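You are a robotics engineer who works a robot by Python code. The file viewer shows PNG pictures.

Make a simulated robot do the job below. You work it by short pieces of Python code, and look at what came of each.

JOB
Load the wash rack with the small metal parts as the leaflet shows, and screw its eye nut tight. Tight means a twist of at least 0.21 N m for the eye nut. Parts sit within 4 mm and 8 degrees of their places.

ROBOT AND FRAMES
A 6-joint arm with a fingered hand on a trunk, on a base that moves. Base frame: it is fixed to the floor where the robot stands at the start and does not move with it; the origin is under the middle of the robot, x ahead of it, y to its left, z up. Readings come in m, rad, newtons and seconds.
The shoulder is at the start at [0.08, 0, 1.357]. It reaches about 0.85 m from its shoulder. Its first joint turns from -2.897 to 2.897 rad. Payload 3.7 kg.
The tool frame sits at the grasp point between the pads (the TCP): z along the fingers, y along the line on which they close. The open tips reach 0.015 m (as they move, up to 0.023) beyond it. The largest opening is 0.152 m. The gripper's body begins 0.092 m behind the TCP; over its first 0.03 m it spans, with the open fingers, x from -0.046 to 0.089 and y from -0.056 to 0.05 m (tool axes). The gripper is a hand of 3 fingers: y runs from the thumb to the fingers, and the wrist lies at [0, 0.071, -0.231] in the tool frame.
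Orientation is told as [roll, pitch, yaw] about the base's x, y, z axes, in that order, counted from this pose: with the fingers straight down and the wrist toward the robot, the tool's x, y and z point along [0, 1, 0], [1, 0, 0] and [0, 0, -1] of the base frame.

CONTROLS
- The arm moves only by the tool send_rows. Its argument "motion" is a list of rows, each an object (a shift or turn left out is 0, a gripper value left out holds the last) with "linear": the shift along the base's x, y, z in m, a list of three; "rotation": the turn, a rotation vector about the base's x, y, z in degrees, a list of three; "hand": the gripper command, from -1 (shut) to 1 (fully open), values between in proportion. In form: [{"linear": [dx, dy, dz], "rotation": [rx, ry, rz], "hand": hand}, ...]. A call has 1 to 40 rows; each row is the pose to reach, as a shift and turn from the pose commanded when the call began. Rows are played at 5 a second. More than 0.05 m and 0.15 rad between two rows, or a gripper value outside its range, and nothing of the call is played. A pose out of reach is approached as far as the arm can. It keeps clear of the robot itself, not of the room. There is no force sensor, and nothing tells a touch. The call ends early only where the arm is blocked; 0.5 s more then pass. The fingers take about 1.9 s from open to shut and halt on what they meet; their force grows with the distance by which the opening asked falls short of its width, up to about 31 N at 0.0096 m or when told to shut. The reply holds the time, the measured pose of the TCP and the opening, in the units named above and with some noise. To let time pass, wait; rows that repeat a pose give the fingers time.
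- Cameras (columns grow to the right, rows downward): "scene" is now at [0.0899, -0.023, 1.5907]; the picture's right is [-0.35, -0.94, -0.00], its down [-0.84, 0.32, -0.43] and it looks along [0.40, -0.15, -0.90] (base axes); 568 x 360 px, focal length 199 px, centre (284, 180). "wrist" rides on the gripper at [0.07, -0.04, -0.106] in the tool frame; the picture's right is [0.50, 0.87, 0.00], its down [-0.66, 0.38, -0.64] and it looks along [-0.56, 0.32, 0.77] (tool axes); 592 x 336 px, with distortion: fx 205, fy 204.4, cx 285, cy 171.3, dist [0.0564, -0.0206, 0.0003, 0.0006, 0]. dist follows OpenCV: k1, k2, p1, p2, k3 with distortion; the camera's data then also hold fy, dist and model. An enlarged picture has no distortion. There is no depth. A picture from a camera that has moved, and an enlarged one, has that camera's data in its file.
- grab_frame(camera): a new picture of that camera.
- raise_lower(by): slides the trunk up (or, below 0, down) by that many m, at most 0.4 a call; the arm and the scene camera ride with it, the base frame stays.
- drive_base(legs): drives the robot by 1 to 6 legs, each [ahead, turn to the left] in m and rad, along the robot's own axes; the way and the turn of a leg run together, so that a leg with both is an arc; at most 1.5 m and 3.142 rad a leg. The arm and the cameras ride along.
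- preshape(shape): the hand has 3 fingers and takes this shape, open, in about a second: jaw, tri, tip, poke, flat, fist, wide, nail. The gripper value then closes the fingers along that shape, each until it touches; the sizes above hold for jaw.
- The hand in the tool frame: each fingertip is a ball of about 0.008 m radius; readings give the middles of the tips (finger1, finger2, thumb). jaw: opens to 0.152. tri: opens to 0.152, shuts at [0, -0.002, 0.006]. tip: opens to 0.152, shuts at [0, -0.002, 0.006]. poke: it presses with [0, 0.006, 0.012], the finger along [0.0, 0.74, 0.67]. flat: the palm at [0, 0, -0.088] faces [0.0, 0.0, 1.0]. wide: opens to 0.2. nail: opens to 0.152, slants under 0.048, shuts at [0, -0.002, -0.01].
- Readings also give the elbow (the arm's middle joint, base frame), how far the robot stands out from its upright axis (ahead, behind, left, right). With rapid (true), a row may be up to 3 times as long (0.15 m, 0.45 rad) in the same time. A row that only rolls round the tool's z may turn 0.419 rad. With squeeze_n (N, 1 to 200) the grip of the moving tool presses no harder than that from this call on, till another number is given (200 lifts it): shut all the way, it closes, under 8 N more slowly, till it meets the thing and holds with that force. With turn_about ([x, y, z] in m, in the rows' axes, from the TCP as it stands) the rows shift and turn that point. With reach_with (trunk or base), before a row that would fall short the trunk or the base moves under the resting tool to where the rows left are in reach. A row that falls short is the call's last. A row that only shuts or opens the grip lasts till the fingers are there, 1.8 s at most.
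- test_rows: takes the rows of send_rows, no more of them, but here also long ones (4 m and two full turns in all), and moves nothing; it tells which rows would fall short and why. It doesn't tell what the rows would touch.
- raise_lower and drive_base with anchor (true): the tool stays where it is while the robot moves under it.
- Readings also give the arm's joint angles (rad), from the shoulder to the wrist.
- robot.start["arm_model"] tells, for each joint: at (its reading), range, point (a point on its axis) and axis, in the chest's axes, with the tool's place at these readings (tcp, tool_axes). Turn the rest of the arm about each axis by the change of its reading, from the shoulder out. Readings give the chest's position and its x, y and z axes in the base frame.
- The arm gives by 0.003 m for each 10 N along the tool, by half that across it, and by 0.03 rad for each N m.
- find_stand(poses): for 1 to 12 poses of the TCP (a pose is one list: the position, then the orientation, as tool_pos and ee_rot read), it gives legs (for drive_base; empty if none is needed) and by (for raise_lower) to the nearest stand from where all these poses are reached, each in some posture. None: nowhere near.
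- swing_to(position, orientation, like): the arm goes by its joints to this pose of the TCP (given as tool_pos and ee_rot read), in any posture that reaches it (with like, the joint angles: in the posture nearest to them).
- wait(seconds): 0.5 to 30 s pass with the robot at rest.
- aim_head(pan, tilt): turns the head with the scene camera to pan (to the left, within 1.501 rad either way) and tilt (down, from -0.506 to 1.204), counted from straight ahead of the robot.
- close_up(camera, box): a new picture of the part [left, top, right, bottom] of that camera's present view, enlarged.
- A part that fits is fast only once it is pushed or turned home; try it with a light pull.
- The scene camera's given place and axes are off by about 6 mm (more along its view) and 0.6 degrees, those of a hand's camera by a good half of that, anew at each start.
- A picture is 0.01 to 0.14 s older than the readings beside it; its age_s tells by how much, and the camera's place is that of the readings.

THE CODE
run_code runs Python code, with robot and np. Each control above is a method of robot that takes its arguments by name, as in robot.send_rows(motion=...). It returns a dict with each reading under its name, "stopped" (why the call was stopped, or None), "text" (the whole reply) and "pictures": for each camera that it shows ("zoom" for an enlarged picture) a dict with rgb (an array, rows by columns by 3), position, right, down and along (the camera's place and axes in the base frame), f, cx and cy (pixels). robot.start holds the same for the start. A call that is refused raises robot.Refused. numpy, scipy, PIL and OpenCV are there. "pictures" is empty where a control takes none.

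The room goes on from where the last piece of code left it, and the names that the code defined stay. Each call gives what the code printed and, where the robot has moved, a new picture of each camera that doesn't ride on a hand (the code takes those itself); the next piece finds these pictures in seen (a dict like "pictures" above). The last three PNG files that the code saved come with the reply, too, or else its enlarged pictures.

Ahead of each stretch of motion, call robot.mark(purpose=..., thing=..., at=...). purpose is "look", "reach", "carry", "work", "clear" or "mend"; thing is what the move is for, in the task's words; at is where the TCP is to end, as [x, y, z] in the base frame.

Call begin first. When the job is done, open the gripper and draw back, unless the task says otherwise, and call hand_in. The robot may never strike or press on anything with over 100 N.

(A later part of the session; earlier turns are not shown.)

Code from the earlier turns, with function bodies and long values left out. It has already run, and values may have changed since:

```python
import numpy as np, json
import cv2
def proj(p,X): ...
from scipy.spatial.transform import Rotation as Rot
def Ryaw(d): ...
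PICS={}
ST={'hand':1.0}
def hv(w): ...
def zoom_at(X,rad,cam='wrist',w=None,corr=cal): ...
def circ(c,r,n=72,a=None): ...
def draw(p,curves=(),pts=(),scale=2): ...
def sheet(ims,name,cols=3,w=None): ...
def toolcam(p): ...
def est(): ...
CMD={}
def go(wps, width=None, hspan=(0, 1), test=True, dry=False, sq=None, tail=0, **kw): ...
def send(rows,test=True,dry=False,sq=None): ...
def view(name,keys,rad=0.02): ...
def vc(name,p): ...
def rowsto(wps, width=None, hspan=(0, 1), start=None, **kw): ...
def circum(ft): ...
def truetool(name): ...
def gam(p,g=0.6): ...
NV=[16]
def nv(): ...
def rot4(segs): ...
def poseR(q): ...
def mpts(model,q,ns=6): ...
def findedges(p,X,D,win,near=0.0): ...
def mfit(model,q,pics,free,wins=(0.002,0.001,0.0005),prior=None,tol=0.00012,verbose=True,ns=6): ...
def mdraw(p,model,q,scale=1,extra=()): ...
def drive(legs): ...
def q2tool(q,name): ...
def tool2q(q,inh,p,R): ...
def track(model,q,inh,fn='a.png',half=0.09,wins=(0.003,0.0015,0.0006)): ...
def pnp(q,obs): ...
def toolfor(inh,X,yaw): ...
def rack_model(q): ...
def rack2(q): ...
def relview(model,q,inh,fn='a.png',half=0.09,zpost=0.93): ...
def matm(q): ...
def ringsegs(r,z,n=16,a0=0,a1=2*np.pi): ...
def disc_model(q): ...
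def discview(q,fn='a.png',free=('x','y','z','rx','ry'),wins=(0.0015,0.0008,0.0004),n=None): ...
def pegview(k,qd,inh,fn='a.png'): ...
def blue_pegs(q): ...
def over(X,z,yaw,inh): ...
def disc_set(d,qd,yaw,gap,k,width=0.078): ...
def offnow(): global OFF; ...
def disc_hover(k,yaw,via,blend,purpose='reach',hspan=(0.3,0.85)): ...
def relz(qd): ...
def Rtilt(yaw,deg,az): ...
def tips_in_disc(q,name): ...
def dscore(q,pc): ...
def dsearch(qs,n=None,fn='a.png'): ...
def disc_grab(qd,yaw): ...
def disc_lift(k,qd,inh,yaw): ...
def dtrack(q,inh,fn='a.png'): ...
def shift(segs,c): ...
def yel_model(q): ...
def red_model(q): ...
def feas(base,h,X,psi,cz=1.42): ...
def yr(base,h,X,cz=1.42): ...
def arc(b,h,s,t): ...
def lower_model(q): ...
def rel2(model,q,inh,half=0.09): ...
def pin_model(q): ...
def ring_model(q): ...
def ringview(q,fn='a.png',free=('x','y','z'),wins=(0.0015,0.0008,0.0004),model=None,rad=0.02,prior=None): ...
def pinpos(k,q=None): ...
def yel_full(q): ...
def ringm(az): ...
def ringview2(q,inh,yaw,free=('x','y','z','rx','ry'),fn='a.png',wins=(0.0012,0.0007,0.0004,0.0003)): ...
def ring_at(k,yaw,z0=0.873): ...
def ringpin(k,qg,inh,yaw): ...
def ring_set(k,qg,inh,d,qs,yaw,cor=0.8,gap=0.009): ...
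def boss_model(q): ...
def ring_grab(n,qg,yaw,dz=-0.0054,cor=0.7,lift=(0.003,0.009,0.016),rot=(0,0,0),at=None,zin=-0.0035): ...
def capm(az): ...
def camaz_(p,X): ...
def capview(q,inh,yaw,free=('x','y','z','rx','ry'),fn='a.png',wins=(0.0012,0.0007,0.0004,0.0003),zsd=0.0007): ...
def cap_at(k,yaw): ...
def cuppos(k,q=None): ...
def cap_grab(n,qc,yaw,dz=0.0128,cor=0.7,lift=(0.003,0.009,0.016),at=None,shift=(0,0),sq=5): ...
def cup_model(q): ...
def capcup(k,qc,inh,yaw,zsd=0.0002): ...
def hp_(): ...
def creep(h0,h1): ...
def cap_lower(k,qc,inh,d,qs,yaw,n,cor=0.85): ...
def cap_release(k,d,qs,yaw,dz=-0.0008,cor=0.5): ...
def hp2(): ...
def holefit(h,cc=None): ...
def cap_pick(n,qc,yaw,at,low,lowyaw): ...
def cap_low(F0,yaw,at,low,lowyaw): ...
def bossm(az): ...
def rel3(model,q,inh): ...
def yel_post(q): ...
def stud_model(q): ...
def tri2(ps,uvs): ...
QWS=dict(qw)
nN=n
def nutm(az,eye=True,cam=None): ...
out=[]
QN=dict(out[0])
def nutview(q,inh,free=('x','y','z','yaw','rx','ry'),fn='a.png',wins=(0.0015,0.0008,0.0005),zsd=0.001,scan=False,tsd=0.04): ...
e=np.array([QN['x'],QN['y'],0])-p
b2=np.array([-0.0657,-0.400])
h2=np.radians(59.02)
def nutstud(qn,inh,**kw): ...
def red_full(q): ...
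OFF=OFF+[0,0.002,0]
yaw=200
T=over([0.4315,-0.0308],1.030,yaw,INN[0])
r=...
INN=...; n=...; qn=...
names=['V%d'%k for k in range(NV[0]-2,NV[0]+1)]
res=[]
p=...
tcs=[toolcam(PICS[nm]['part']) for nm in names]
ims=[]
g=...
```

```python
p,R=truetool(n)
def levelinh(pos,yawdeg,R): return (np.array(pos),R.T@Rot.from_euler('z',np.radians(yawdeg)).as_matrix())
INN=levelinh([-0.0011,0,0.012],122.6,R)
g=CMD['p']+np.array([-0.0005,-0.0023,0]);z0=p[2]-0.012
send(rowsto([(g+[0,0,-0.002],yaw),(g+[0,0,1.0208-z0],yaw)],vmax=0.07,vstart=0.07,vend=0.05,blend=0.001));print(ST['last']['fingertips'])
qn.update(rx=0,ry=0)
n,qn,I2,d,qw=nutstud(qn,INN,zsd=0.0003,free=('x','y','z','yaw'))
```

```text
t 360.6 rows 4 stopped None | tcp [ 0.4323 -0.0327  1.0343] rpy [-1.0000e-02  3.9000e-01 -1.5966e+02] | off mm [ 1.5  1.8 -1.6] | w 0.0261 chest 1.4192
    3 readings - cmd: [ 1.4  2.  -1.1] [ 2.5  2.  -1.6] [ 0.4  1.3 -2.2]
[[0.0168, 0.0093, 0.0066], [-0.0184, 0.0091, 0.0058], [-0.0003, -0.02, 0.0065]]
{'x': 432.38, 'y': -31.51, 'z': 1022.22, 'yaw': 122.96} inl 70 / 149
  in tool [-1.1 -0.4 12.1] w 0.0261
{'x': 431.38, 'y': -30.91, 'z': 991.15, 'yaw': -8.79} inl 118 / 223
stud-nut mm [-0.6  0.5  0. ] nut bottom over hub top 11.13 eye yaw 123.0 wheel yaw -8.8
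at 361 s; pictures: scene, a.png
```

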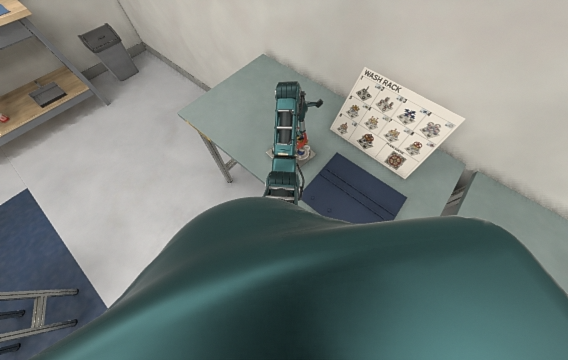

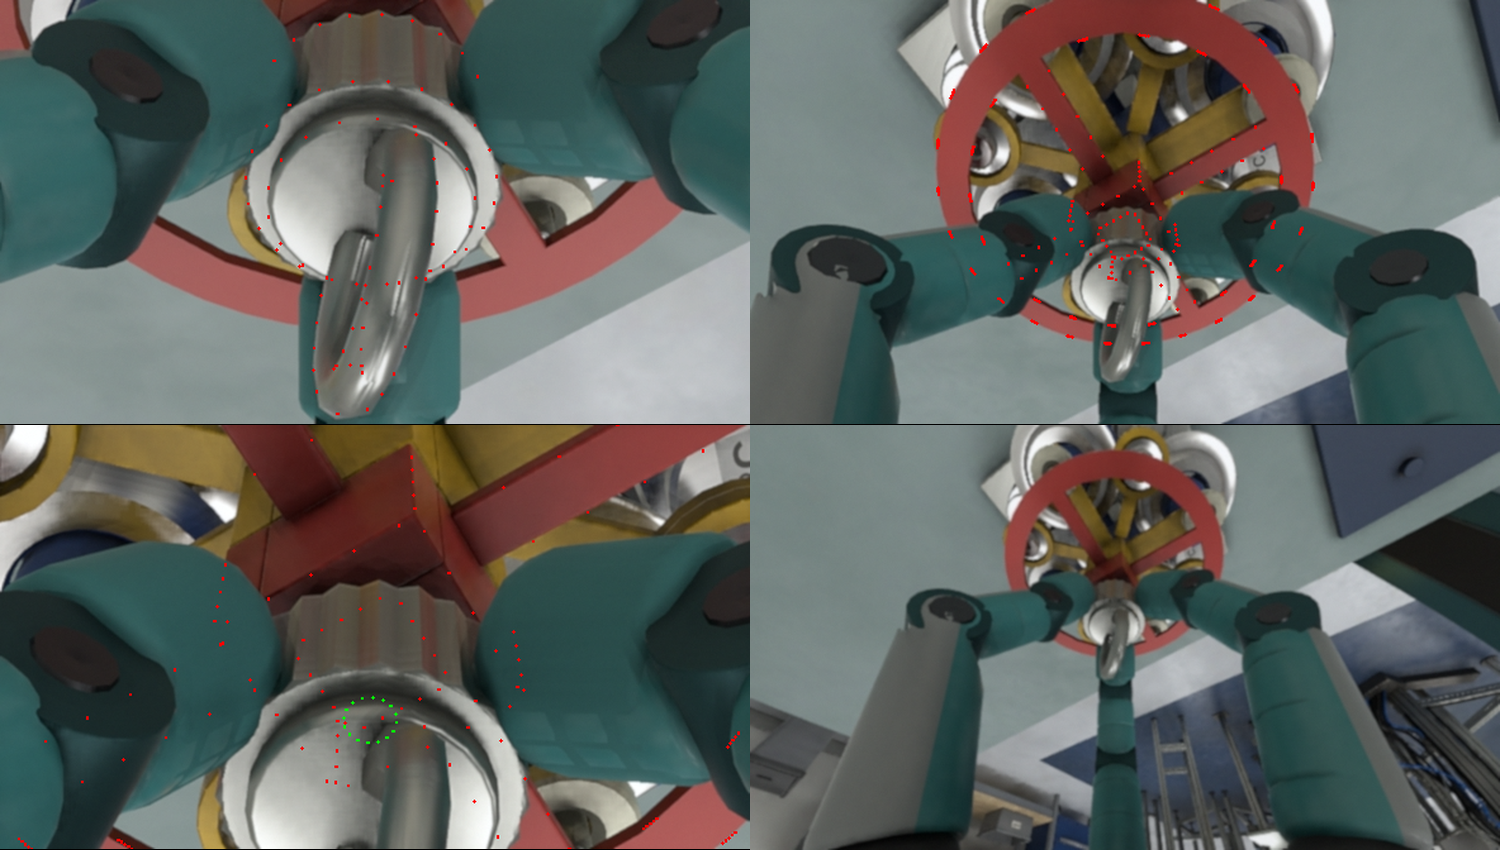

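```python
send([{'linear':[-0.0004,0.0003,-0.002],'rotation':[0,0,0]},{'linear':[-0.0004,0.0003,-0.004],'rotation':[0,0,0]}]);print(ST['last']['fingertips'])
n,qn,I2,d,qw=nutstud(qn,INN,zsd=0.0006,free=('x','y','z','yaw'))
```

```text
t 361.5 rows 2 stopped None | tcp [ 0.4315 -0.033   1.0296] rpy [-2.0000e-02  3.3000e-01 -1.5971e+02] | off mm [ 1.   1.2 -2.4] | w 0.0261 chest 1.4192
    3 readings - cmd: [ 1.8  2.  -1.6] [ 1.   0.8 -2.1] [ 0.1  0.9 -3.5]
[[0.0168, 0.0093, 0.0066], [-0.0184, 0.0091, 0.0058], [-0.0003, -0.02, 0.0065]]
{'x': 431.64, 'y': -32.02, 'z': 1018.27, 'yaw': 123.13} inl 68 / 149
  in tool [-0.8 -0.4 11.3] w 0.0261
{'x': 430.76, 'y': -31.24, 'z': 991.14, 'yaw': -8.93} inl 129 / 231
stud-nut mm [-0.48  0.68  0.  ] nut bottom over hub top 7.18 eye yaw 123.1 wheel yaw -8.9
at 361 s; pictures: scene, a.png
```

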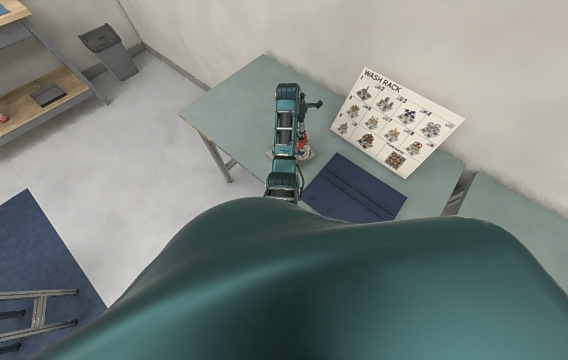

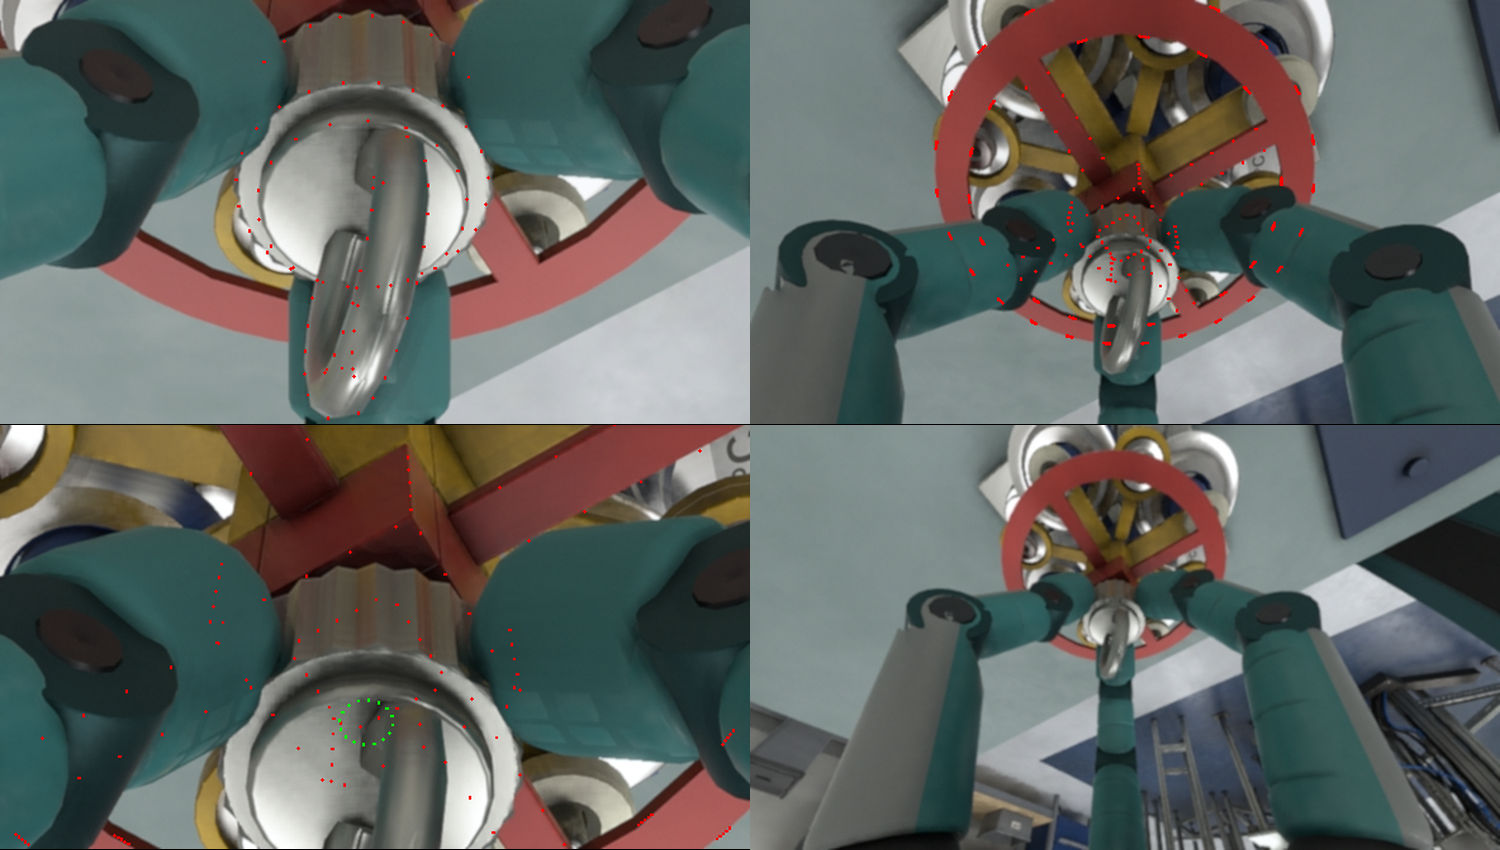

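```python
send([{'linear':[-0.0002,0.0003,-0.002],'rotation':[0,0,0]},{'linear':[-0.0002,0.0003,-0.004],'rotation':[0,0,0]}]);print(ST['last']['fingertips'])
n,qn,I2,d,qw=nutstud(qn,INN,zsd=0.0006,free=('x','y','z','yaw'))
```

```text
t 362.4 rows 2 stopped None | tcp [ 0.4319 -0.0317  1.027 ] rpy [ 3.000e-02  4.700e-01 -1.597e+02] | off mm [ 1.6  2.1 -1. ] | w 0.0264 chest 1.4193
    3 readings - cmd: [ 1.3  2.3 -0.6] [ 2.4  2.5 -1.4] [ 1.   1.6 -1. ]
[[0.0168, 0.0093, 0.0066], [-0.018, 0.0097, 0.0047], [-0.0003, -0.02, 0.0065]]
{'x': 431.8, 'y': -30.83, 'z': 1015.16, 'yaw': 122.92} inl 75 / 149
  in tool [-0.9 -0.2 11.9] w 0.0264
{'x': 431.31, 'y': -30.87, 'z': 991.02, 'yaw': -8.79} inl 141 / 233
stud-nut mm [-0.1  -0.14  0.  ] nut bottom over hub top 4.2 eye yaw 122.9 wheel yaw -8.8
at 362 s; pictures: scene, a.png
```

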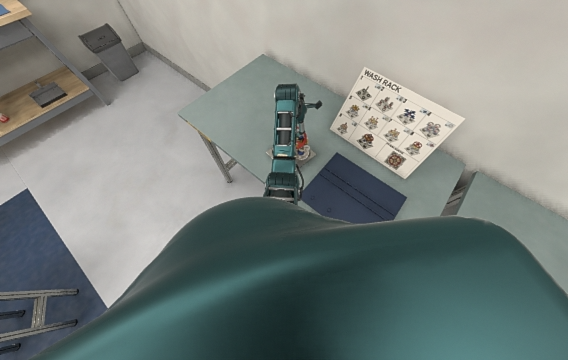

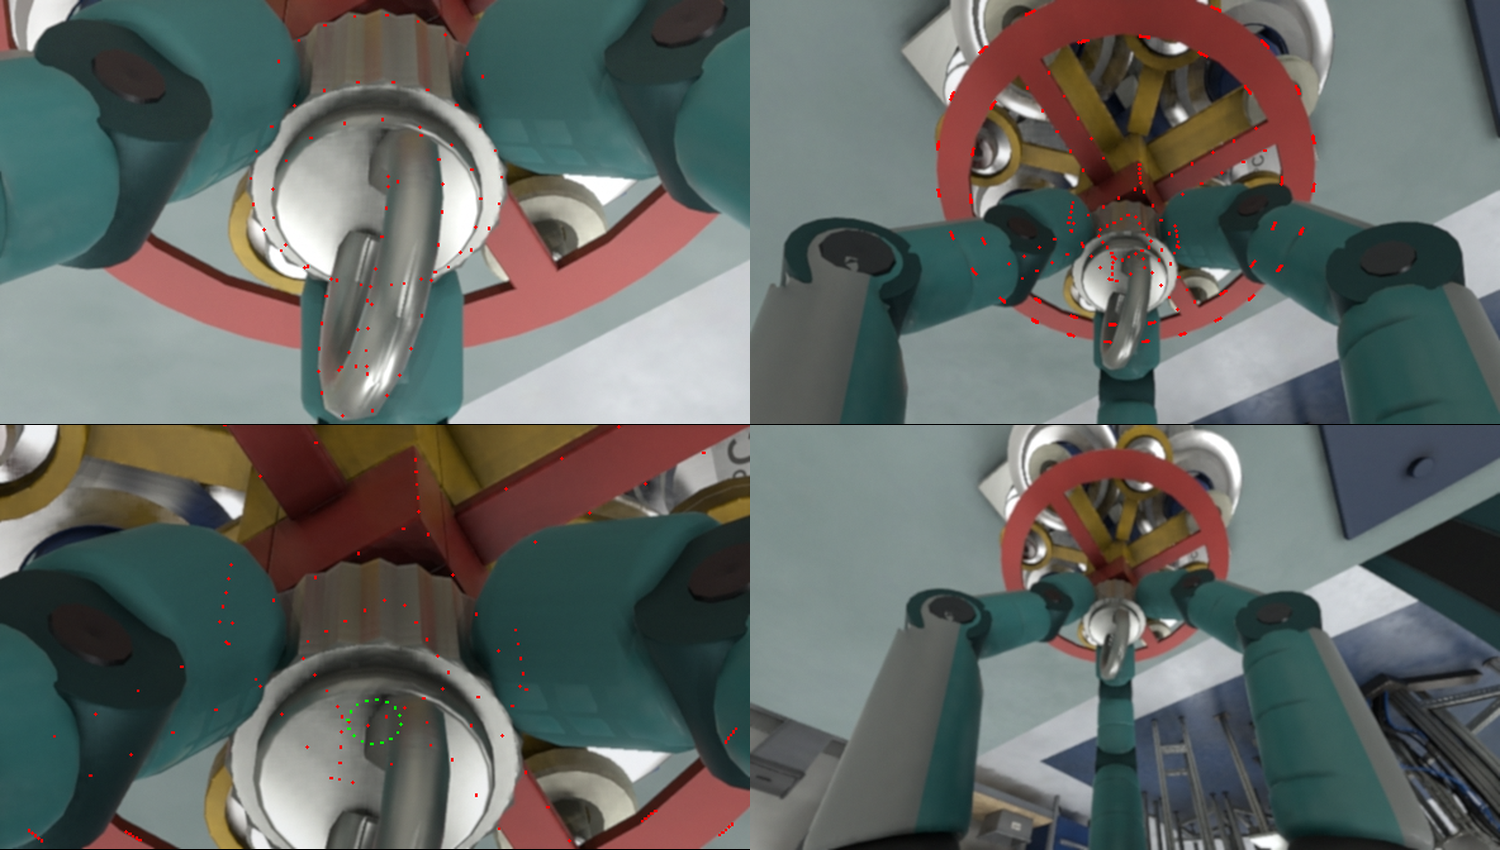

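```python
def turn(to,dz=0,c=(0,0),step=0.14,hand=None,sq=None,dxy=(0,0),ramp=True):
    y0=np.degrees(np.arctan2(CMD['R'][1,1],CMD['R'][0,1]))%360;tot=to-y0
    for N in range(1,60):
        st=np.array([min(1,0.5+0.5*k,0.4+0.4*(N-1-k)) if ramp else 1 for k in range(N)])
        if st.sum()*np.degrees(step)>=abs(tot):break
    s=np.cumsum(st)/st.sum();cw=CMD['R']@np.array([c[0],c[1],0]);rows=[]
    for t in s:
        Q=Rot.from_euler('z',np.radians(tot*t)).as_matrix();v=cw-Q@cw+np.array([dxy[0],dxy[1],dz])*t
        rows.append({'linear':[float(x) for x in v],'rotation':[0,0,float(tot*t)]})
    return rows
robot.mark(purpose='work',thing='eye nut',at=[0.4315,-0.031,1.027])
r=send(turn(102,dz=-0.0004,c=(-0.001,-0.0002)))
if r:
    print(ST['last']['fingertips']);n,qn,I2,d,qw=nutstud(qn,I2,zsd=0.0006,free=('x','y','z','yaw'))
```

```text
t 365.7 rows 14 stopped None | tcp [ 0.4304 -0.031   1.0264] rpy [ -0.4    0.56 102.2 ] | off mm [ 1.3  1.9 -1.2] | w 0.0265 chest 1.4192
    3 readings - cmd: [ 1.5  1.7 -0.2] [ 1.6  2.8 -1.7] [ 0.7  1.1 -1.7]
[[0.0169, 0.0092, 0.0059], [-0.0185, 0.0116, 0.0053], [0.0002, -0.0203, 0.0049]]
{'x': 431.71, 'y': -31.21, 'z': 1015.41, 'yaw': 26.5} inl 83 / 154
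  in tool [-1.2 -0.4 11. ] w 0.0265
{'x': 431.03, 'y': -30.52, 'z': 990.79, 'yaw': -8.79} inl 141 / 235
stud-nut mm [-0.28  0.59  0.  ] nut bottom over hub top 4.67 eye yaw 26.5 wheel yaw -8.8
at 366 s; pictures: scene, a.png
```

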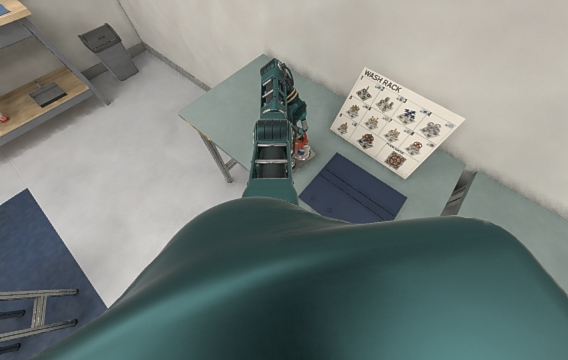

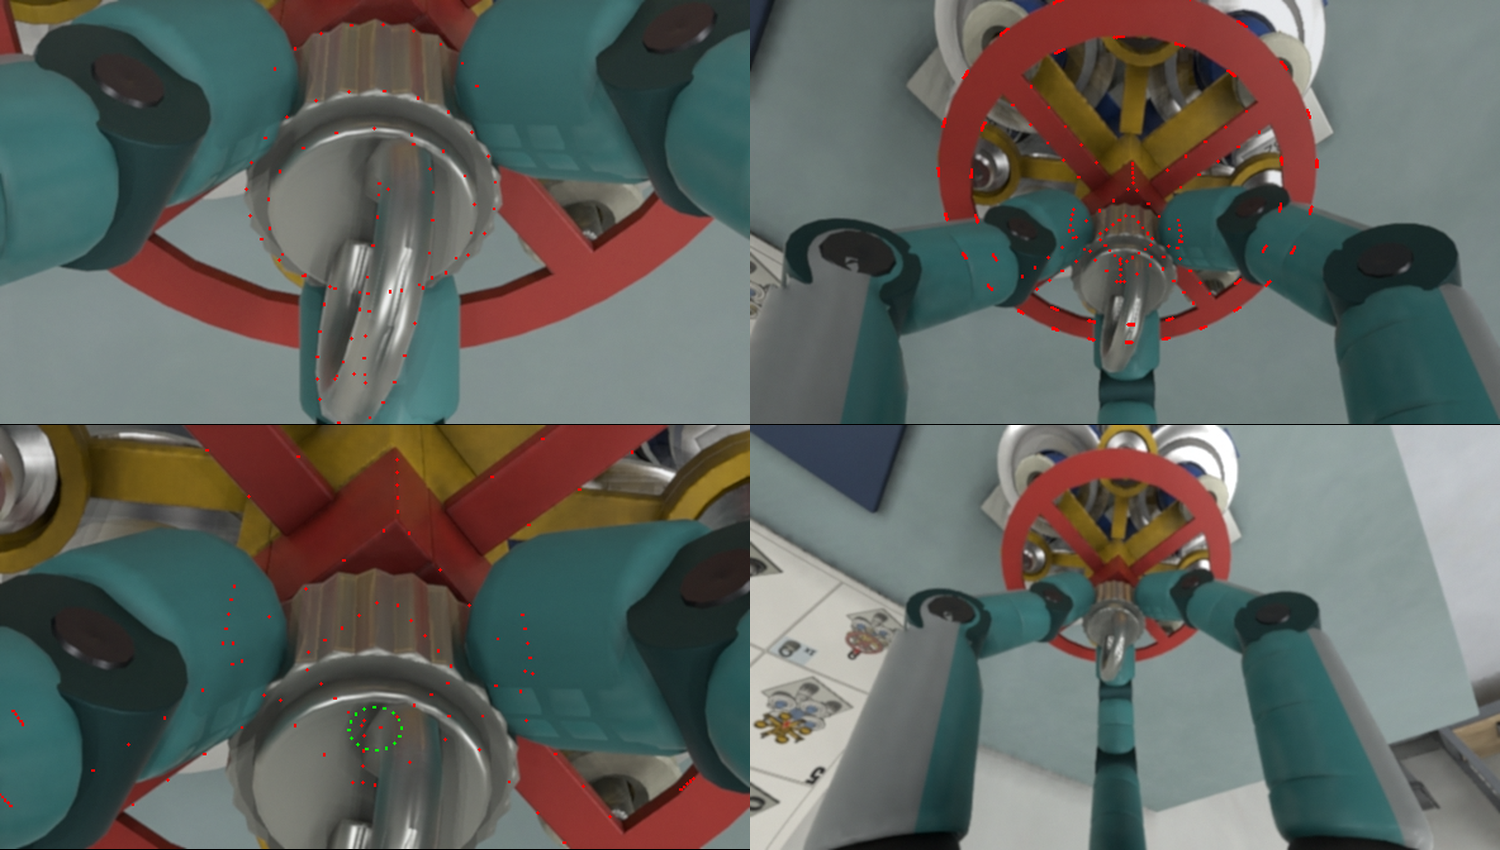

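```python
def back(to=202,width=0.039,dz=0.001,dxy=(0,0)):
    rows=[{'linear':[0,0,0],'rotation':[0,0,0],'hand':hv(width)}]+turn(to,step=0.145,dz=dz,dxy=dxy)
    return rows
def back_fast(to=202,width=0.039,step=0.33):
    return [{'linear':[0,0,0],'rotation':[0,0,0],'hand':hv(width)}]+turn(to,step=step)
LOG=[]
def nuth(yaw0,fn='a.png',z0=None,scan=False):
    n=nv();V=view(n,[]);X=np.array([0.4314,-0.031,z0 or (LOG[-1]['z'] if LOG else 1.0152)])
    V['part']=zoom_at(X+[0,0,0.018],0.026,w=V['full']);V['wheel']=zoom_at([0.4312,-0.031,0.992],0.075,w=V['full']);V['hub']=zoom_at([0.4312,-0.031,1.009],0.017,w=V['full'])
    ps=[vc(n,V['wheel']),vc(n,V['hub'])];pc=vc(n,V['part'])
    qw=mfit(red_full,QWS,ps,['x','y','z','yaw'],wins=(0.0025,0.0012,0.0005),ns=4,prior={'z':(QWS['z'],0.001),'yaw':(QWS['yaw'],0.02)},verbose=False)
    az=camaz_(pc,X);q=dict(QN);q.update(x=qw['x']+0.0004,y=qw['y']-0.0002,z=X[2],yaw=np.radians(yaw0),rx=0,ry=0)
    mb=nutm(az,False);m=nutm(az,True,pc['position'])
    q=mfit(mb,q,[pc,ps[1]],['x','y'],wins=(0.0015,0.0008,0.0005),ns=2,verbose=False)
    if scan:
        best=[]
        for da in range(-90,90,4):
            qq=dict(q);qq['yaw']+=np.radians(da);Xs,D=mpts(lambda q:m(q)[51:],qq,1);ok,E,nn,s=findedges(pc,Xs,D,0.0006,0.5);best.append((int(ok.sum()),-abs(da),da))
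        print('scan',sorted(best)[::-1][:4]);q['yaw']+=np.radians(max(best)[2])
    q=mfit(m,q,[pc],['yaw'],wins=(0.002,0.001,0.0005),ns=2,verbose=False)
    u=np.array([np.cos(np.radians(az)),np.sin(np.radians(az))]);dv=np.array([q['x']-qw['x']-0.0004,q['y']-qw['y']+0.0002]);cp=np.array(pc['position'])
    tanv=np.linalg.norm(cp[:2]-X[:2])/(cp[2]-X[2]-0.012);zz=q['z']-(dv@u)/tanv
    gap=zz-qw['z']-qw['H'];psi=np.degrees(np.arctan2(CMD['R'][1,1],CMD['R'][0,1]))%360
    LOG.append(dict(n=n,psi=psi,z=zz,gap=gap,eye=np.degrees(q['yaw']),wheel=qw,t=ST['last']['time_s']))
    print(n,'psi',round(psi),'gap mm',round(gap*1000,2),'side mm',round((dv@[-u[1],u[0]])*1000,2),'eye',round(np.degrees(q['yaw']),1),'wheel',round(qw['x']*1000,1),round(qw['y']*1000,1),round(qw['z']*1000,1),round(np.degrees(qw['yaw']),2),'nut-tcp',((np.array([qw['x']+0.0004,qw['y']-0.0002,zz])-truetool(n)[0])*1000).round(1))
    sheet([draw(gam(pc,0.8),[mpts(m,q,1)[0]],scale=1),gam(ps[1],0.7)['rgb']],fn,cols=2,w=750);return q
q_=nuth(26.5,fn='b.png')
rows=back_fast(202);print([round(r_['rotation'][2],1) for r_ in rows])
r=send(rows)
if r: print(ST['last']['fingertips']);q_=nuth(26.5)
```

```text
V155 psi 102 gap mm 4.5 side mm 0.2 eye 26.1 wheel 431.0 -30.5 990.7 -8.8 nut-tcp [  1.1   0.3 -11.2]
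[0, 8.8, 26.3, 43.9, 61.4, 78.9, 93.0, 100.0]
t 368.6 rows 8 stopped None | tcp [ 0.4303 -0.0308  1.0266] rpy [-1.0000e-01  4.9000e-01 -1.5739e+02] | off mm [ 1.2  2.  -1. ] | w 0.0391 chest 1.4192
    3 readings - cmd: [ 1.8  2.2 -0.8] [ 1.6  3.  -0.8] [ 0.3  1.  -1.4]
[[0.0241, 0.0142, 0.0058], [-0.0244, 0.0138, 0.0056], [-0.0001, -0.0272, 0.0063]]
V156 psi 202 gap mm 4.5 side mm 0.13 eye 27.9 wheel 431.8 -30.7 991.3 -8.69 nut-tcp [  1.8  -0.1 -10.8]
at 369 s; pictures: scene, b.png, a.png
```

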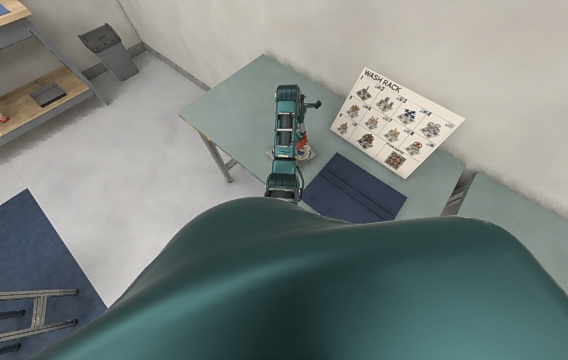

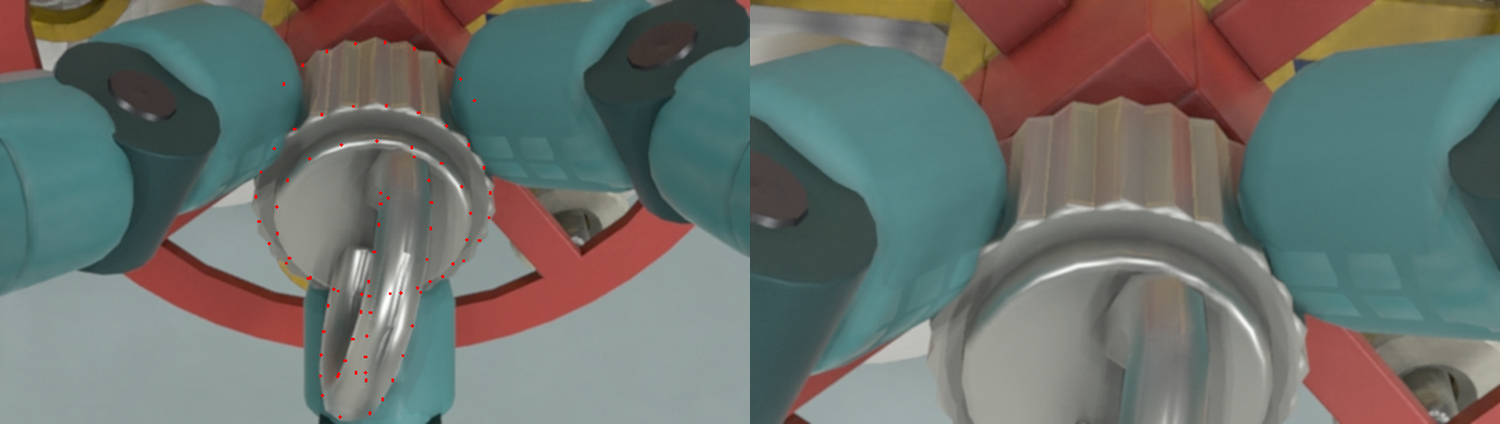

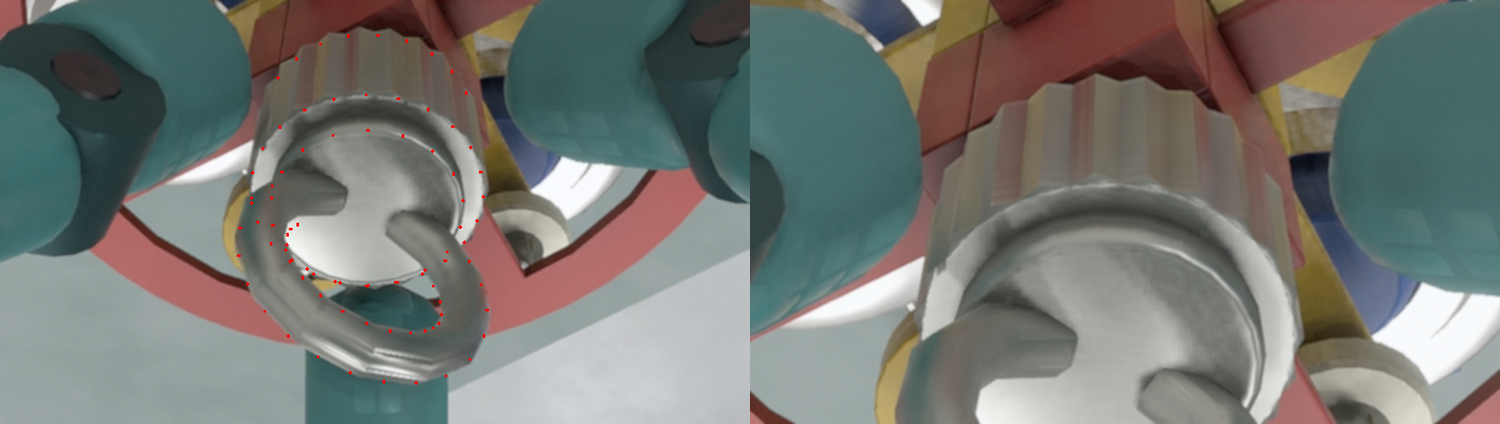

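```python
def stroke(to=102,sq=12,pre=(0,0,0),press=0.0,dz=-0.0004,step=0.145):
    pre=np.array(pre,float);rows=[]
    if np.linalg.norm(pre)>0: rows.append({'linear':[float(x) for x in pre],'rotation':[0,0,0]})
    rows.append({'linear':[float(x) for x in pre],'rotation':[0,0,0],'hand':-1.0})
    for k,r_ in enumerate(turn(to,dz=dz,step=step)):
        r_['linear']=[float(x) for x in np.array(r_['linear'])+pre+[0,0,-press*min(1,(k+1)/2)]];rows.append(r_)
    return send(rows,sq=sq)
r=stroke(102,pre=(0.0014,0.0001,0.0008),press=0.0015)
if r: print(ST['last']['fingertips']);q_=nuth(LOG[-1]['eye']-100)
```

```text
t 372.7 rows 16 stopped None | tcp [ 0.4323 -0.0304  1.0257] rpy [ -0.43   0.64 102.15] | off mm [ 1.7  2.4 -0.8] | w 0.0274 chest 1.4193
    3 readings - cmd: [ 1.9  1.5 -0.1] [ 2.1  2.8 -1.1] [ 1.3  2.9 -1.2]
[[0.0175, 0.0103, 0.0051], [-0.0177, 0.0102, 0.006], [-0.0001, -0.0223, 0.0051]]
V157 psi 102 gap mm 4.07 side mm 0.23 eye -68.5 wheel 431.8 -31.3 990.9 -8.84 nut-tcp [ -0.1  -1.1 -10.8]
at 373 s; pictures: scene, a.png
```

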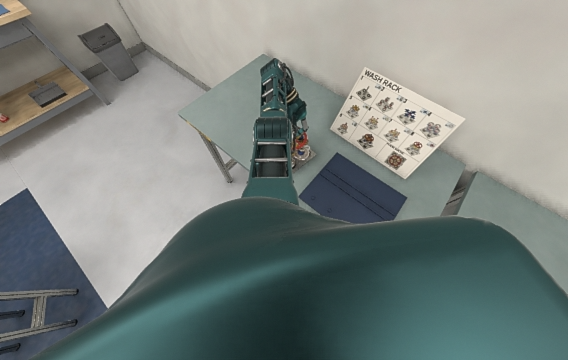

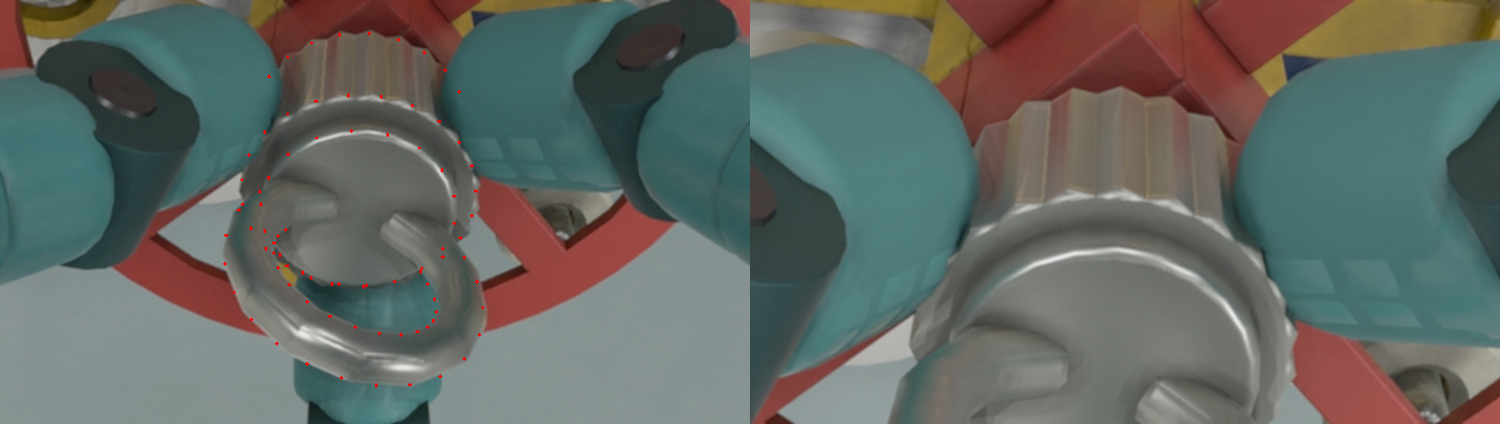

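```python
def cycle(sq=12,shift=(0,0,0),top=202,to=102,step=0.19,width=0.038):
    y0=np.degrees(np.arctan2(CMD['R'][1,1],CMD['R'][0,1]))%360;sh=[float(x) for x in shift]
    rows=[{'linear':[0,0,0],'rotation':[0,0,0],'hand':hv(width)}]+turn(top,step=0.33)
    rows.append({'linear':sh,'rotation':[0,0,float(top-y0)]}) if np.linalg.norm(sh)>0.0012 else None
    rows.append({'linear':sh,'rotation':[0,0,float(top-y0)],'hand':-1.0})
    keep=CMD['R'];CMD['R']=Ryaw(top);t=turn(to,step=step);CMD['R']=keep
    for r_ in t: rows.append({'linear':sh,'rotation':[0,0,float(r_['rotation'][2]+top-y0)]})
    return send(rows,sq=sq)
def run(k,first=(0,0,0),sq=12,stopgap=0.0007):
    sh=np.array(first,float)
    for i in range(k):
        e0=LOG[-1]['eye'];r=cycle(sq=sq,shift=sh)
        if r is None or r['stopped']: break
        q=nuth(e0-97);L=LOG[-1];print('   turned',round(e0-L['eye'],1),ST['last']['fingertips'])
        if abs(e0-L['eye']-97)>8 or L['gap']<stopgap: break
        sh=np.array([0,0,-0.00035])
run(3,first=(-0.0002,-0.0005,0.0006))
```

```text
t 379.0 rows 20 stopped None | tcp [ 0.4319 -0.0304  1.0242] rpy [5.0000e-02 7.3000e-01 1.0212e+02] | off mm [ 1.5  2.9 -2.9] | w 0.0266 chest 1.4201
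    3 readings - cmd: [ 1.1  1.8 -3.3] [ 2.4  3.7 -2.5] [ 1.2  3.2 -2.9]
V158 psi 102 gap mm 3.93 side mm 0.11 eye -164.5 wheel 431.4 -30.4 991.3 -8.71 nut-tcp [-0.  -0.3 -9.1]
   turned 96.0 [[0.0167, 0.0099, 0.0054], [-0.0177, 0.0102, 0.006], [-0.0002, -0.0215, 0.0055]]
t 385.1 rows 20 stopped None | tcp [ 0.4316 -0.0309  1.0244] rpy [2.0000e-02 6.7000e-01 1.0213e+02] | off mm [ 1.3  2.4 -2.3] | w 0.0255 chest 1.4201
    3 readings - cmd: [ 1.7  3.3 -2.2] [ 0.9  2.  -1.9] [ 1.2  1.9 -2.8]
V159 psi 102 gap mm 3.37 side mm 0.27 eye -264.3 wheel 431.2 -30.3 991.3 -8.89 nut-tcp [-0.   0.4 -9.8]
   turned 99.9 [[0.017, 0.0103, 0.0052], [-0.0174, 0.0101, 0.006], [0.0001, -0.0195, 0.0058]]
t 391.2 rows 20 stopped None | tcp [ 0.4319 -0.0311  1.0249] rpy [ -0.21   0.34 101.96] | off mm [ 1.6  2.2 -1.4] | w 0.025 chest 1.4201
    3 readings - cmd: [ 1.7  2.1 -1.4] [ 1.   2.1 -1.5] [ 2.1  2.3 -1.4]
V160 psi 102 gap mm 2.99 side mm 0.18 eye -363.4 wheel 431.3 -30.7 991.8 -8.88 nut-tcp [ -0.2   0.2 -10.2]
   turned 99.1 [[0.017, 0.0103, 0.0052], [-0.0177, 0.0104, 0.0058], [0.0001, -0.0195, 0.0058]]
at 391 s; pictures: scene, a.png
```

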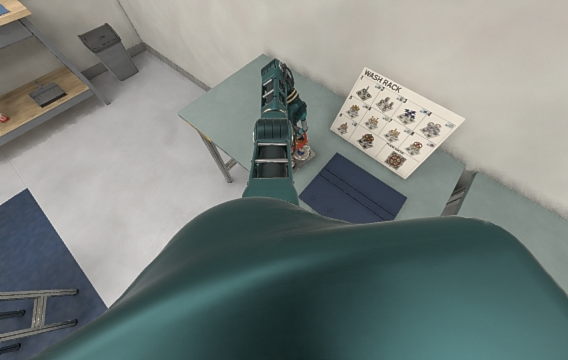

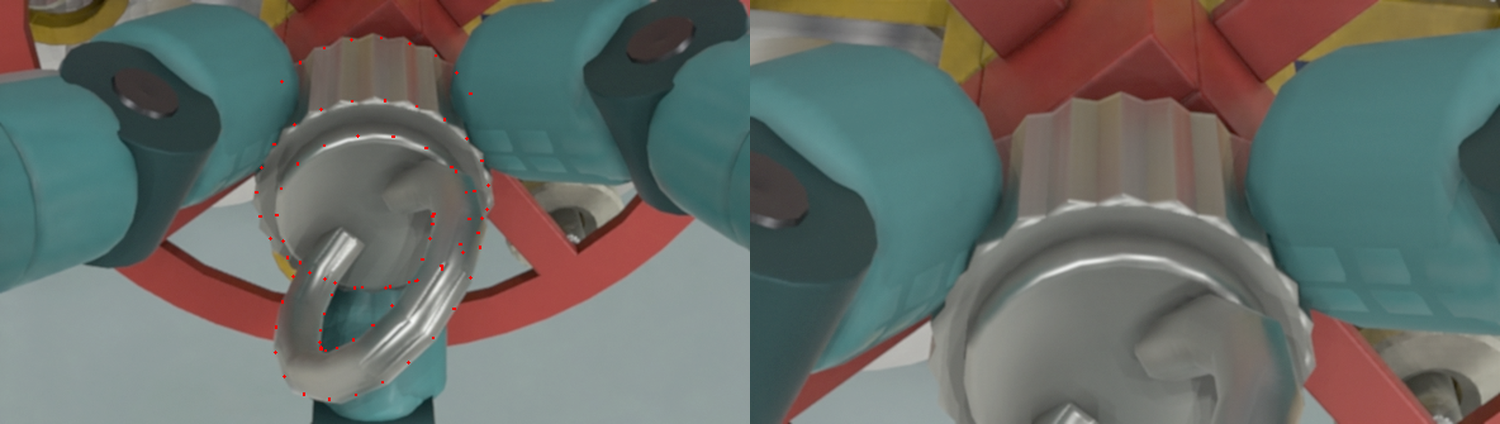

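```python
def run(k,sq=12,stopgap=0.0007):
    for i in range(k):
        e0=LOG[-1]['eye'];r=cycle(sq=sq)
        if r is None or r['stopped']: break
        q=nuth(e0-98);L=LOG[-1];print('   turned',round(e0-L['eye'],1),ST['last']['fingertips'])
        if abs(e0-L['eye']-98)>7 or L['gap']<stopgap: break
run(5)
```

```text
t 397.3 rows 20 stopped None | tcp [ 0.4312 -0.0314  1.0227] rpy [ -0.22   0.48 102.01] | off mm [ 0.8  1.9 -3.7] | w 0.025 chest 1.419
    3 readings - cmd: [ 1.5  1.  -3.2] [ 1.3  2.6 -4.1] [-0.3  2.1 -3.7]
V161 psi 102 gap mm 3.09 side mm 0.35 eye -457.0 wheel 431.5 -31.0 990.1 -8.86 nut-tcp [ 0.8  0.2 -9.6]
   turned 93.5 [[0.0172, 0.01, 0.0059], [-0.018, 0.0104, 0.0054], [0.0001, -0.0195, 0.0058]]
t 403.4 rows 20 stopped None | tcp [ 0.4303 -0.0318  1.0236] rpy [ -0.28   0.38 102.2 ] | off mm [ 0.   1.5 -2.8] | w 0.024 chest 1.419
    3 readings - cmd: [ 0.6  1.  -2.7] [-0.4  2.3 -2.9] [-0.1  1.1 -2.9]
V162 psi 102 gap mm 2.51 side mm 0.19 eye -553.1 wheel 431.0 -30.9 990.2 -8.86 nut-tcp [  1.    0.7 -10.9]
   turned 96.1 [[0.0172, 0.01, 0.0059], [-0.0185, 0.0108, 0.0064], [0.0001, -0.0195, 0.0058]]
t 409.5 rows 20 stopped None | tcp [ 0.4317 -0.031   1.0242] rpy [ -0.2    0.6  102.11] | off mm [ 1.4  2.3 -2.2] | w 0.0235 chest 1.4191
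    3 readings - cmd: [ 1.4  2.1 -1.2] [ 1.5  2.7 -2.9] [ 1.3  2.2 -2.6]
V163 psi 102 gap mm 2.16 side mm 0.21 eye -654.5 wheel 431.5 -30.4 990.8 -8.79 nut-tcp [  0.2   0.4 -11.3]
   turned 101.4 [[0.0172, 0.01, 0.0059], [-0.0177, 0.0093, 0.0059], [-0.0002, -0.0195, 0.0074]]
t 415.9 rows 20 stopped None | tcp [ 0.4326 -0.0306  1.0238] rpy [ -0.32   0.59 102.08] | off mm [ 2.3  2.7 -2.6] | w 0.0264 chest 1.4191
    3 readings - cmd: [ 2.8  2.  -2. ] [ 1.8  3.  -2.9] [ 2.2  3.1 -2.7]
V164 psi 102 gap mm 1.73 side mm 0.14 eye -754.5 wheel 431.7 -30.4 990.8 -8.95 nut-tcp [ -0.5   0.  -11.3]
   turned 100.1 [[0.0176, 0.0099, 0.0055], [-0.0172, 0.01, 0.0059], [-0.0001, -0.0201, 0.0052]]
t 422.1 rows 20 stopped None | tcp [ 0.4318 -0.0306  1.0229] rpy [-9.0000e-02  6.1000e-01  1.0205e+02] | off mm [ 1.5  2.7 -3.5] | w 0.0264 chest 1.4191
    3 readings - cmd: [ 2.   2.4 -3.1] [ 1.2  2.9 -3.9] [ 1.3  2.8 -3.4]
V165 psi 102 gap mm 1.5 side mm 0.06 eye -849.3 wheel 431.7 -30.5 990.3 -8.8 nut-tcp [  0.3  -0.1 -11.2]
   turned 94.7 [[0.0176, 0.0097, 0.0045], [-0.018, 0.0098, 0.0068], [-0.0003, -0.0215, 0.0055]]
at 422 s; pictures: scene, a.png
```

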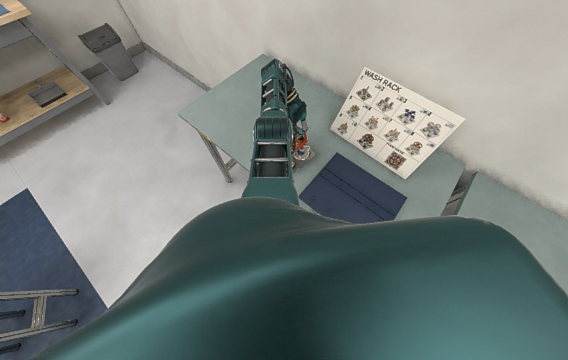

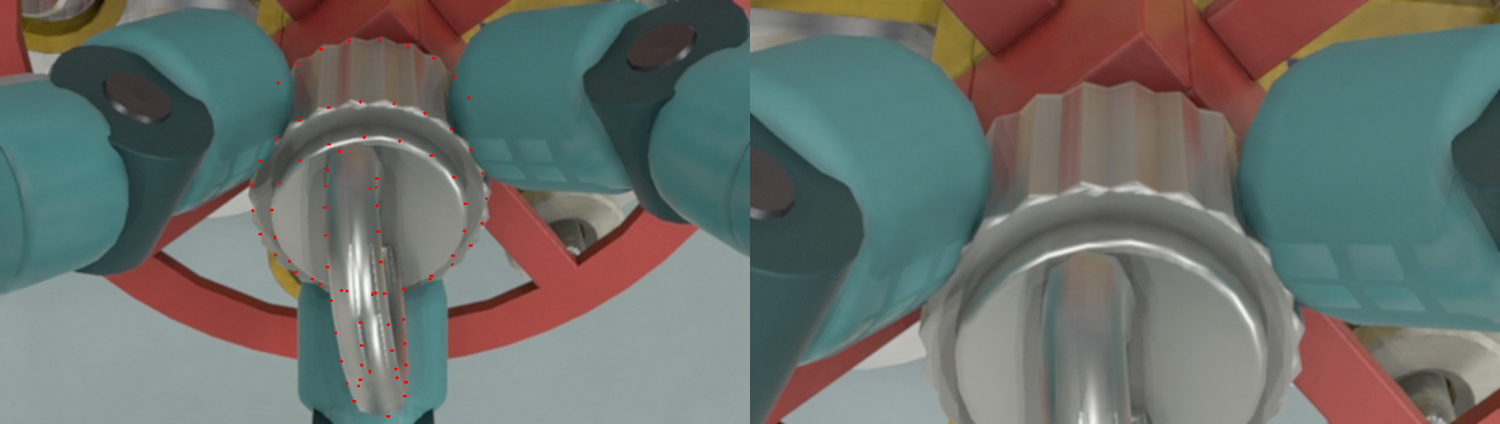

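```python
def run(k,sq=12,first=(0,0,0),step=0.19):
    sh=first
    for i in range(k):
        e0=LOG[-1]['eye'];r=cycle(sq=sq,shift=sh,step=step);sh=(0,0,0)
        if r is None or r['stopped']: break
        q=nuth(e0-97);L=LOG[-1];print('   turned',round(e0-L['eye'],1),ST['last']['fingertips'])
        if abs(e0-L['eye']-97.5)>5.5 or L['gap']<0.00075: break
run(3,first=(0,0,0.0009))
```

```text
t 428.1 rows 20 stopped None | tcp [ 0.4329 -0.0307  1.0249] rpy [ -0.15   0.43 102.  ] | off mm [ 2.6  2.6 -2.4] | w 0.0247 chest 1.4191
    3 readings - cmd: [ 2.3  2.3 -2.3] [ 3.2  2.6 -2.1] [ 2.2  3.  -2.8]
V166 psi 102 gap mm 0.91 side mm 0.17 eye -943.9 wheel 432.3 -30.2 991.2 -8.78 nut-tcp [ -0.2   0.3 -12.9]
   turned 94.6 [[0.0178, 0.0094, 0.0061], [-0.018, 0.0098, 0.0068], [0.0004, -0.0199, 0.0061]]
t 434.2 rows 20 stopped None | tcp [ 0.4309 -0.0301  1.0251] rpy [-4.0000e-02  1.3000e-01  1.0214e+02] | off mm [ 0.6  3.2 -2.2] | w 0.0258 chest 1.4191
    3 readings - cmd: [-0.3  2.6 -2.1] [ 1.5  4.2 -1.5] [ 0.7  2.8 -3.1]
V167 psi 102 gap mm 0.7 side mm 0.14 eye -1043.5 wheel 431.4 -30.0 991.1 -8.81 nut-tcp [  0.9  -0.1 -13.3]
   turned 99.6 [[0.0169, 0.0104, 0.0058], [-0.018, 0.0098, 0.0068], [-0.0006, -0.021, 0.0063]]
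at 434 s; pictures: scene, a.png
```

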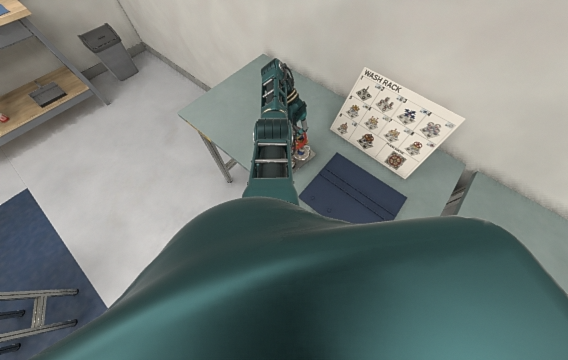

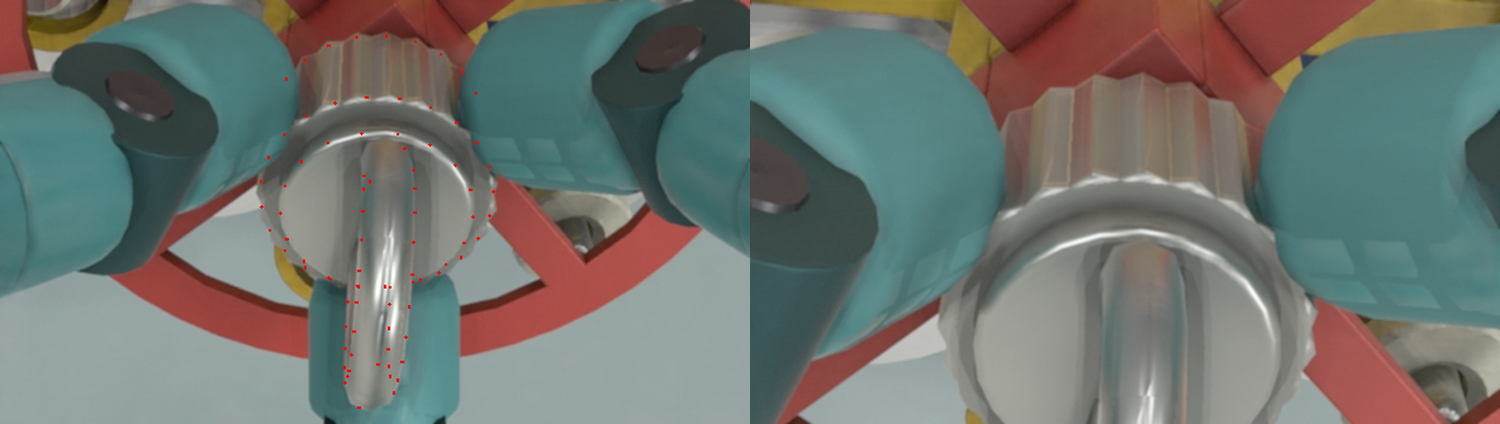

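```python
for i in range(3):
    e0=LOG[-1]['eye'];r=cycle(sq=6,step=0.16,shift=(0,0,-0.0004) if i==0 else (0,0,0))
    if r is None or r['stopped']: break
    q=nuth(e0-70,scan=True);L=LOG[-1];print('   turned',round(e0-L['eye'],1),ST['last']['fingertips'])
    if abs(e0-L['eye']-97.5)>6: break
```

```text
t 440.7 rows 22 stopped None | tcp [ 0.4315 -0.0307  1.0245] rpy [ -0.27   0.58 102.21] | off mm [ 1.1  2.6 -2.4] | w 0.0241 chest 1.4191
    3 readings - cmd: [ 0.6  2.7 -1.8] [ 1.9  2.9 -2.7] [ 0.9  2.2 -2.8]
scan [(34, -26, -26), (34, -30, -30), (32, -22, -22), (32, -34, -34)]
V168 psi 102 gap mm 0.58 side mm 0.2 eye -1139.8 wheel 431.3 -30.0 990.4 -8.83 nut-tcp [  0.2   0.5 -13.5]
   turned 96.3 [[0.0169, 0.0104, 0.0058], [-0.018, 0.0098, 0.0068], [-0.0006, -0.021, 0.0063]]
t 447.3 rows 22 stopped None | tcp [ 0.4318 -0.0313  1.0245] rpy [ -0.32   0.6  102.41] | off mm [ 1.5  2.  -2.4] | w 0.0246 chest 1.4199
    3 readings - cmd: [ 1.5  2.  -2. ] [ 1.3  2.  -2.5] [ 1.5  2.  -2.7]
scan [(32, -22, -22), (31, -10, -10), (30, -18, -18), (29, -14, -14)]
V169 psi 102 gap mm 0.08 side mm 0.09 eye -1238.5 wheel 431.3 -30.8 991.3 -8.88 nut-tcp [ -0.1   0.3 -13.2]
   turned 98.7 [[0.0175, 0.0107, 0.0061], [-0.018, 0.0098, 0.0068], [-0.0004, -0.0203, 0.0061]]
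t 453.8 rows 22 stopped None | tcp [ 0.4313 -0.0306  1.025 ] rpy [ -0.15   0.48 102.13] | off mm [ 1.   2.7 -1.8] | w 0.0265 chest 1.4197
    3 readings - cmd: [ 1.   2.2 -1.6] [ 0.8  2.2 -2. ] [ 1.1  3.6 -1.9]
scan [(34, -18, -18), (32, -14, -14), (32, -22, -22), (30, -26, -26)]
V170 psi 102 gap mm -0.25 side mm 0.13 eye -1326.4 wheel 431.4 -30.3 991.2 -10.82 nut-tcp [  0.5   0.2 -14.2]
   turned 87.9 [[0.0175, 0.0099, 0.0047], [-0.018, 0.0098, 0.0068], [-0.0003, -0.0207, 0.0054]]
at 454 s; pictures: scene, a.png
```

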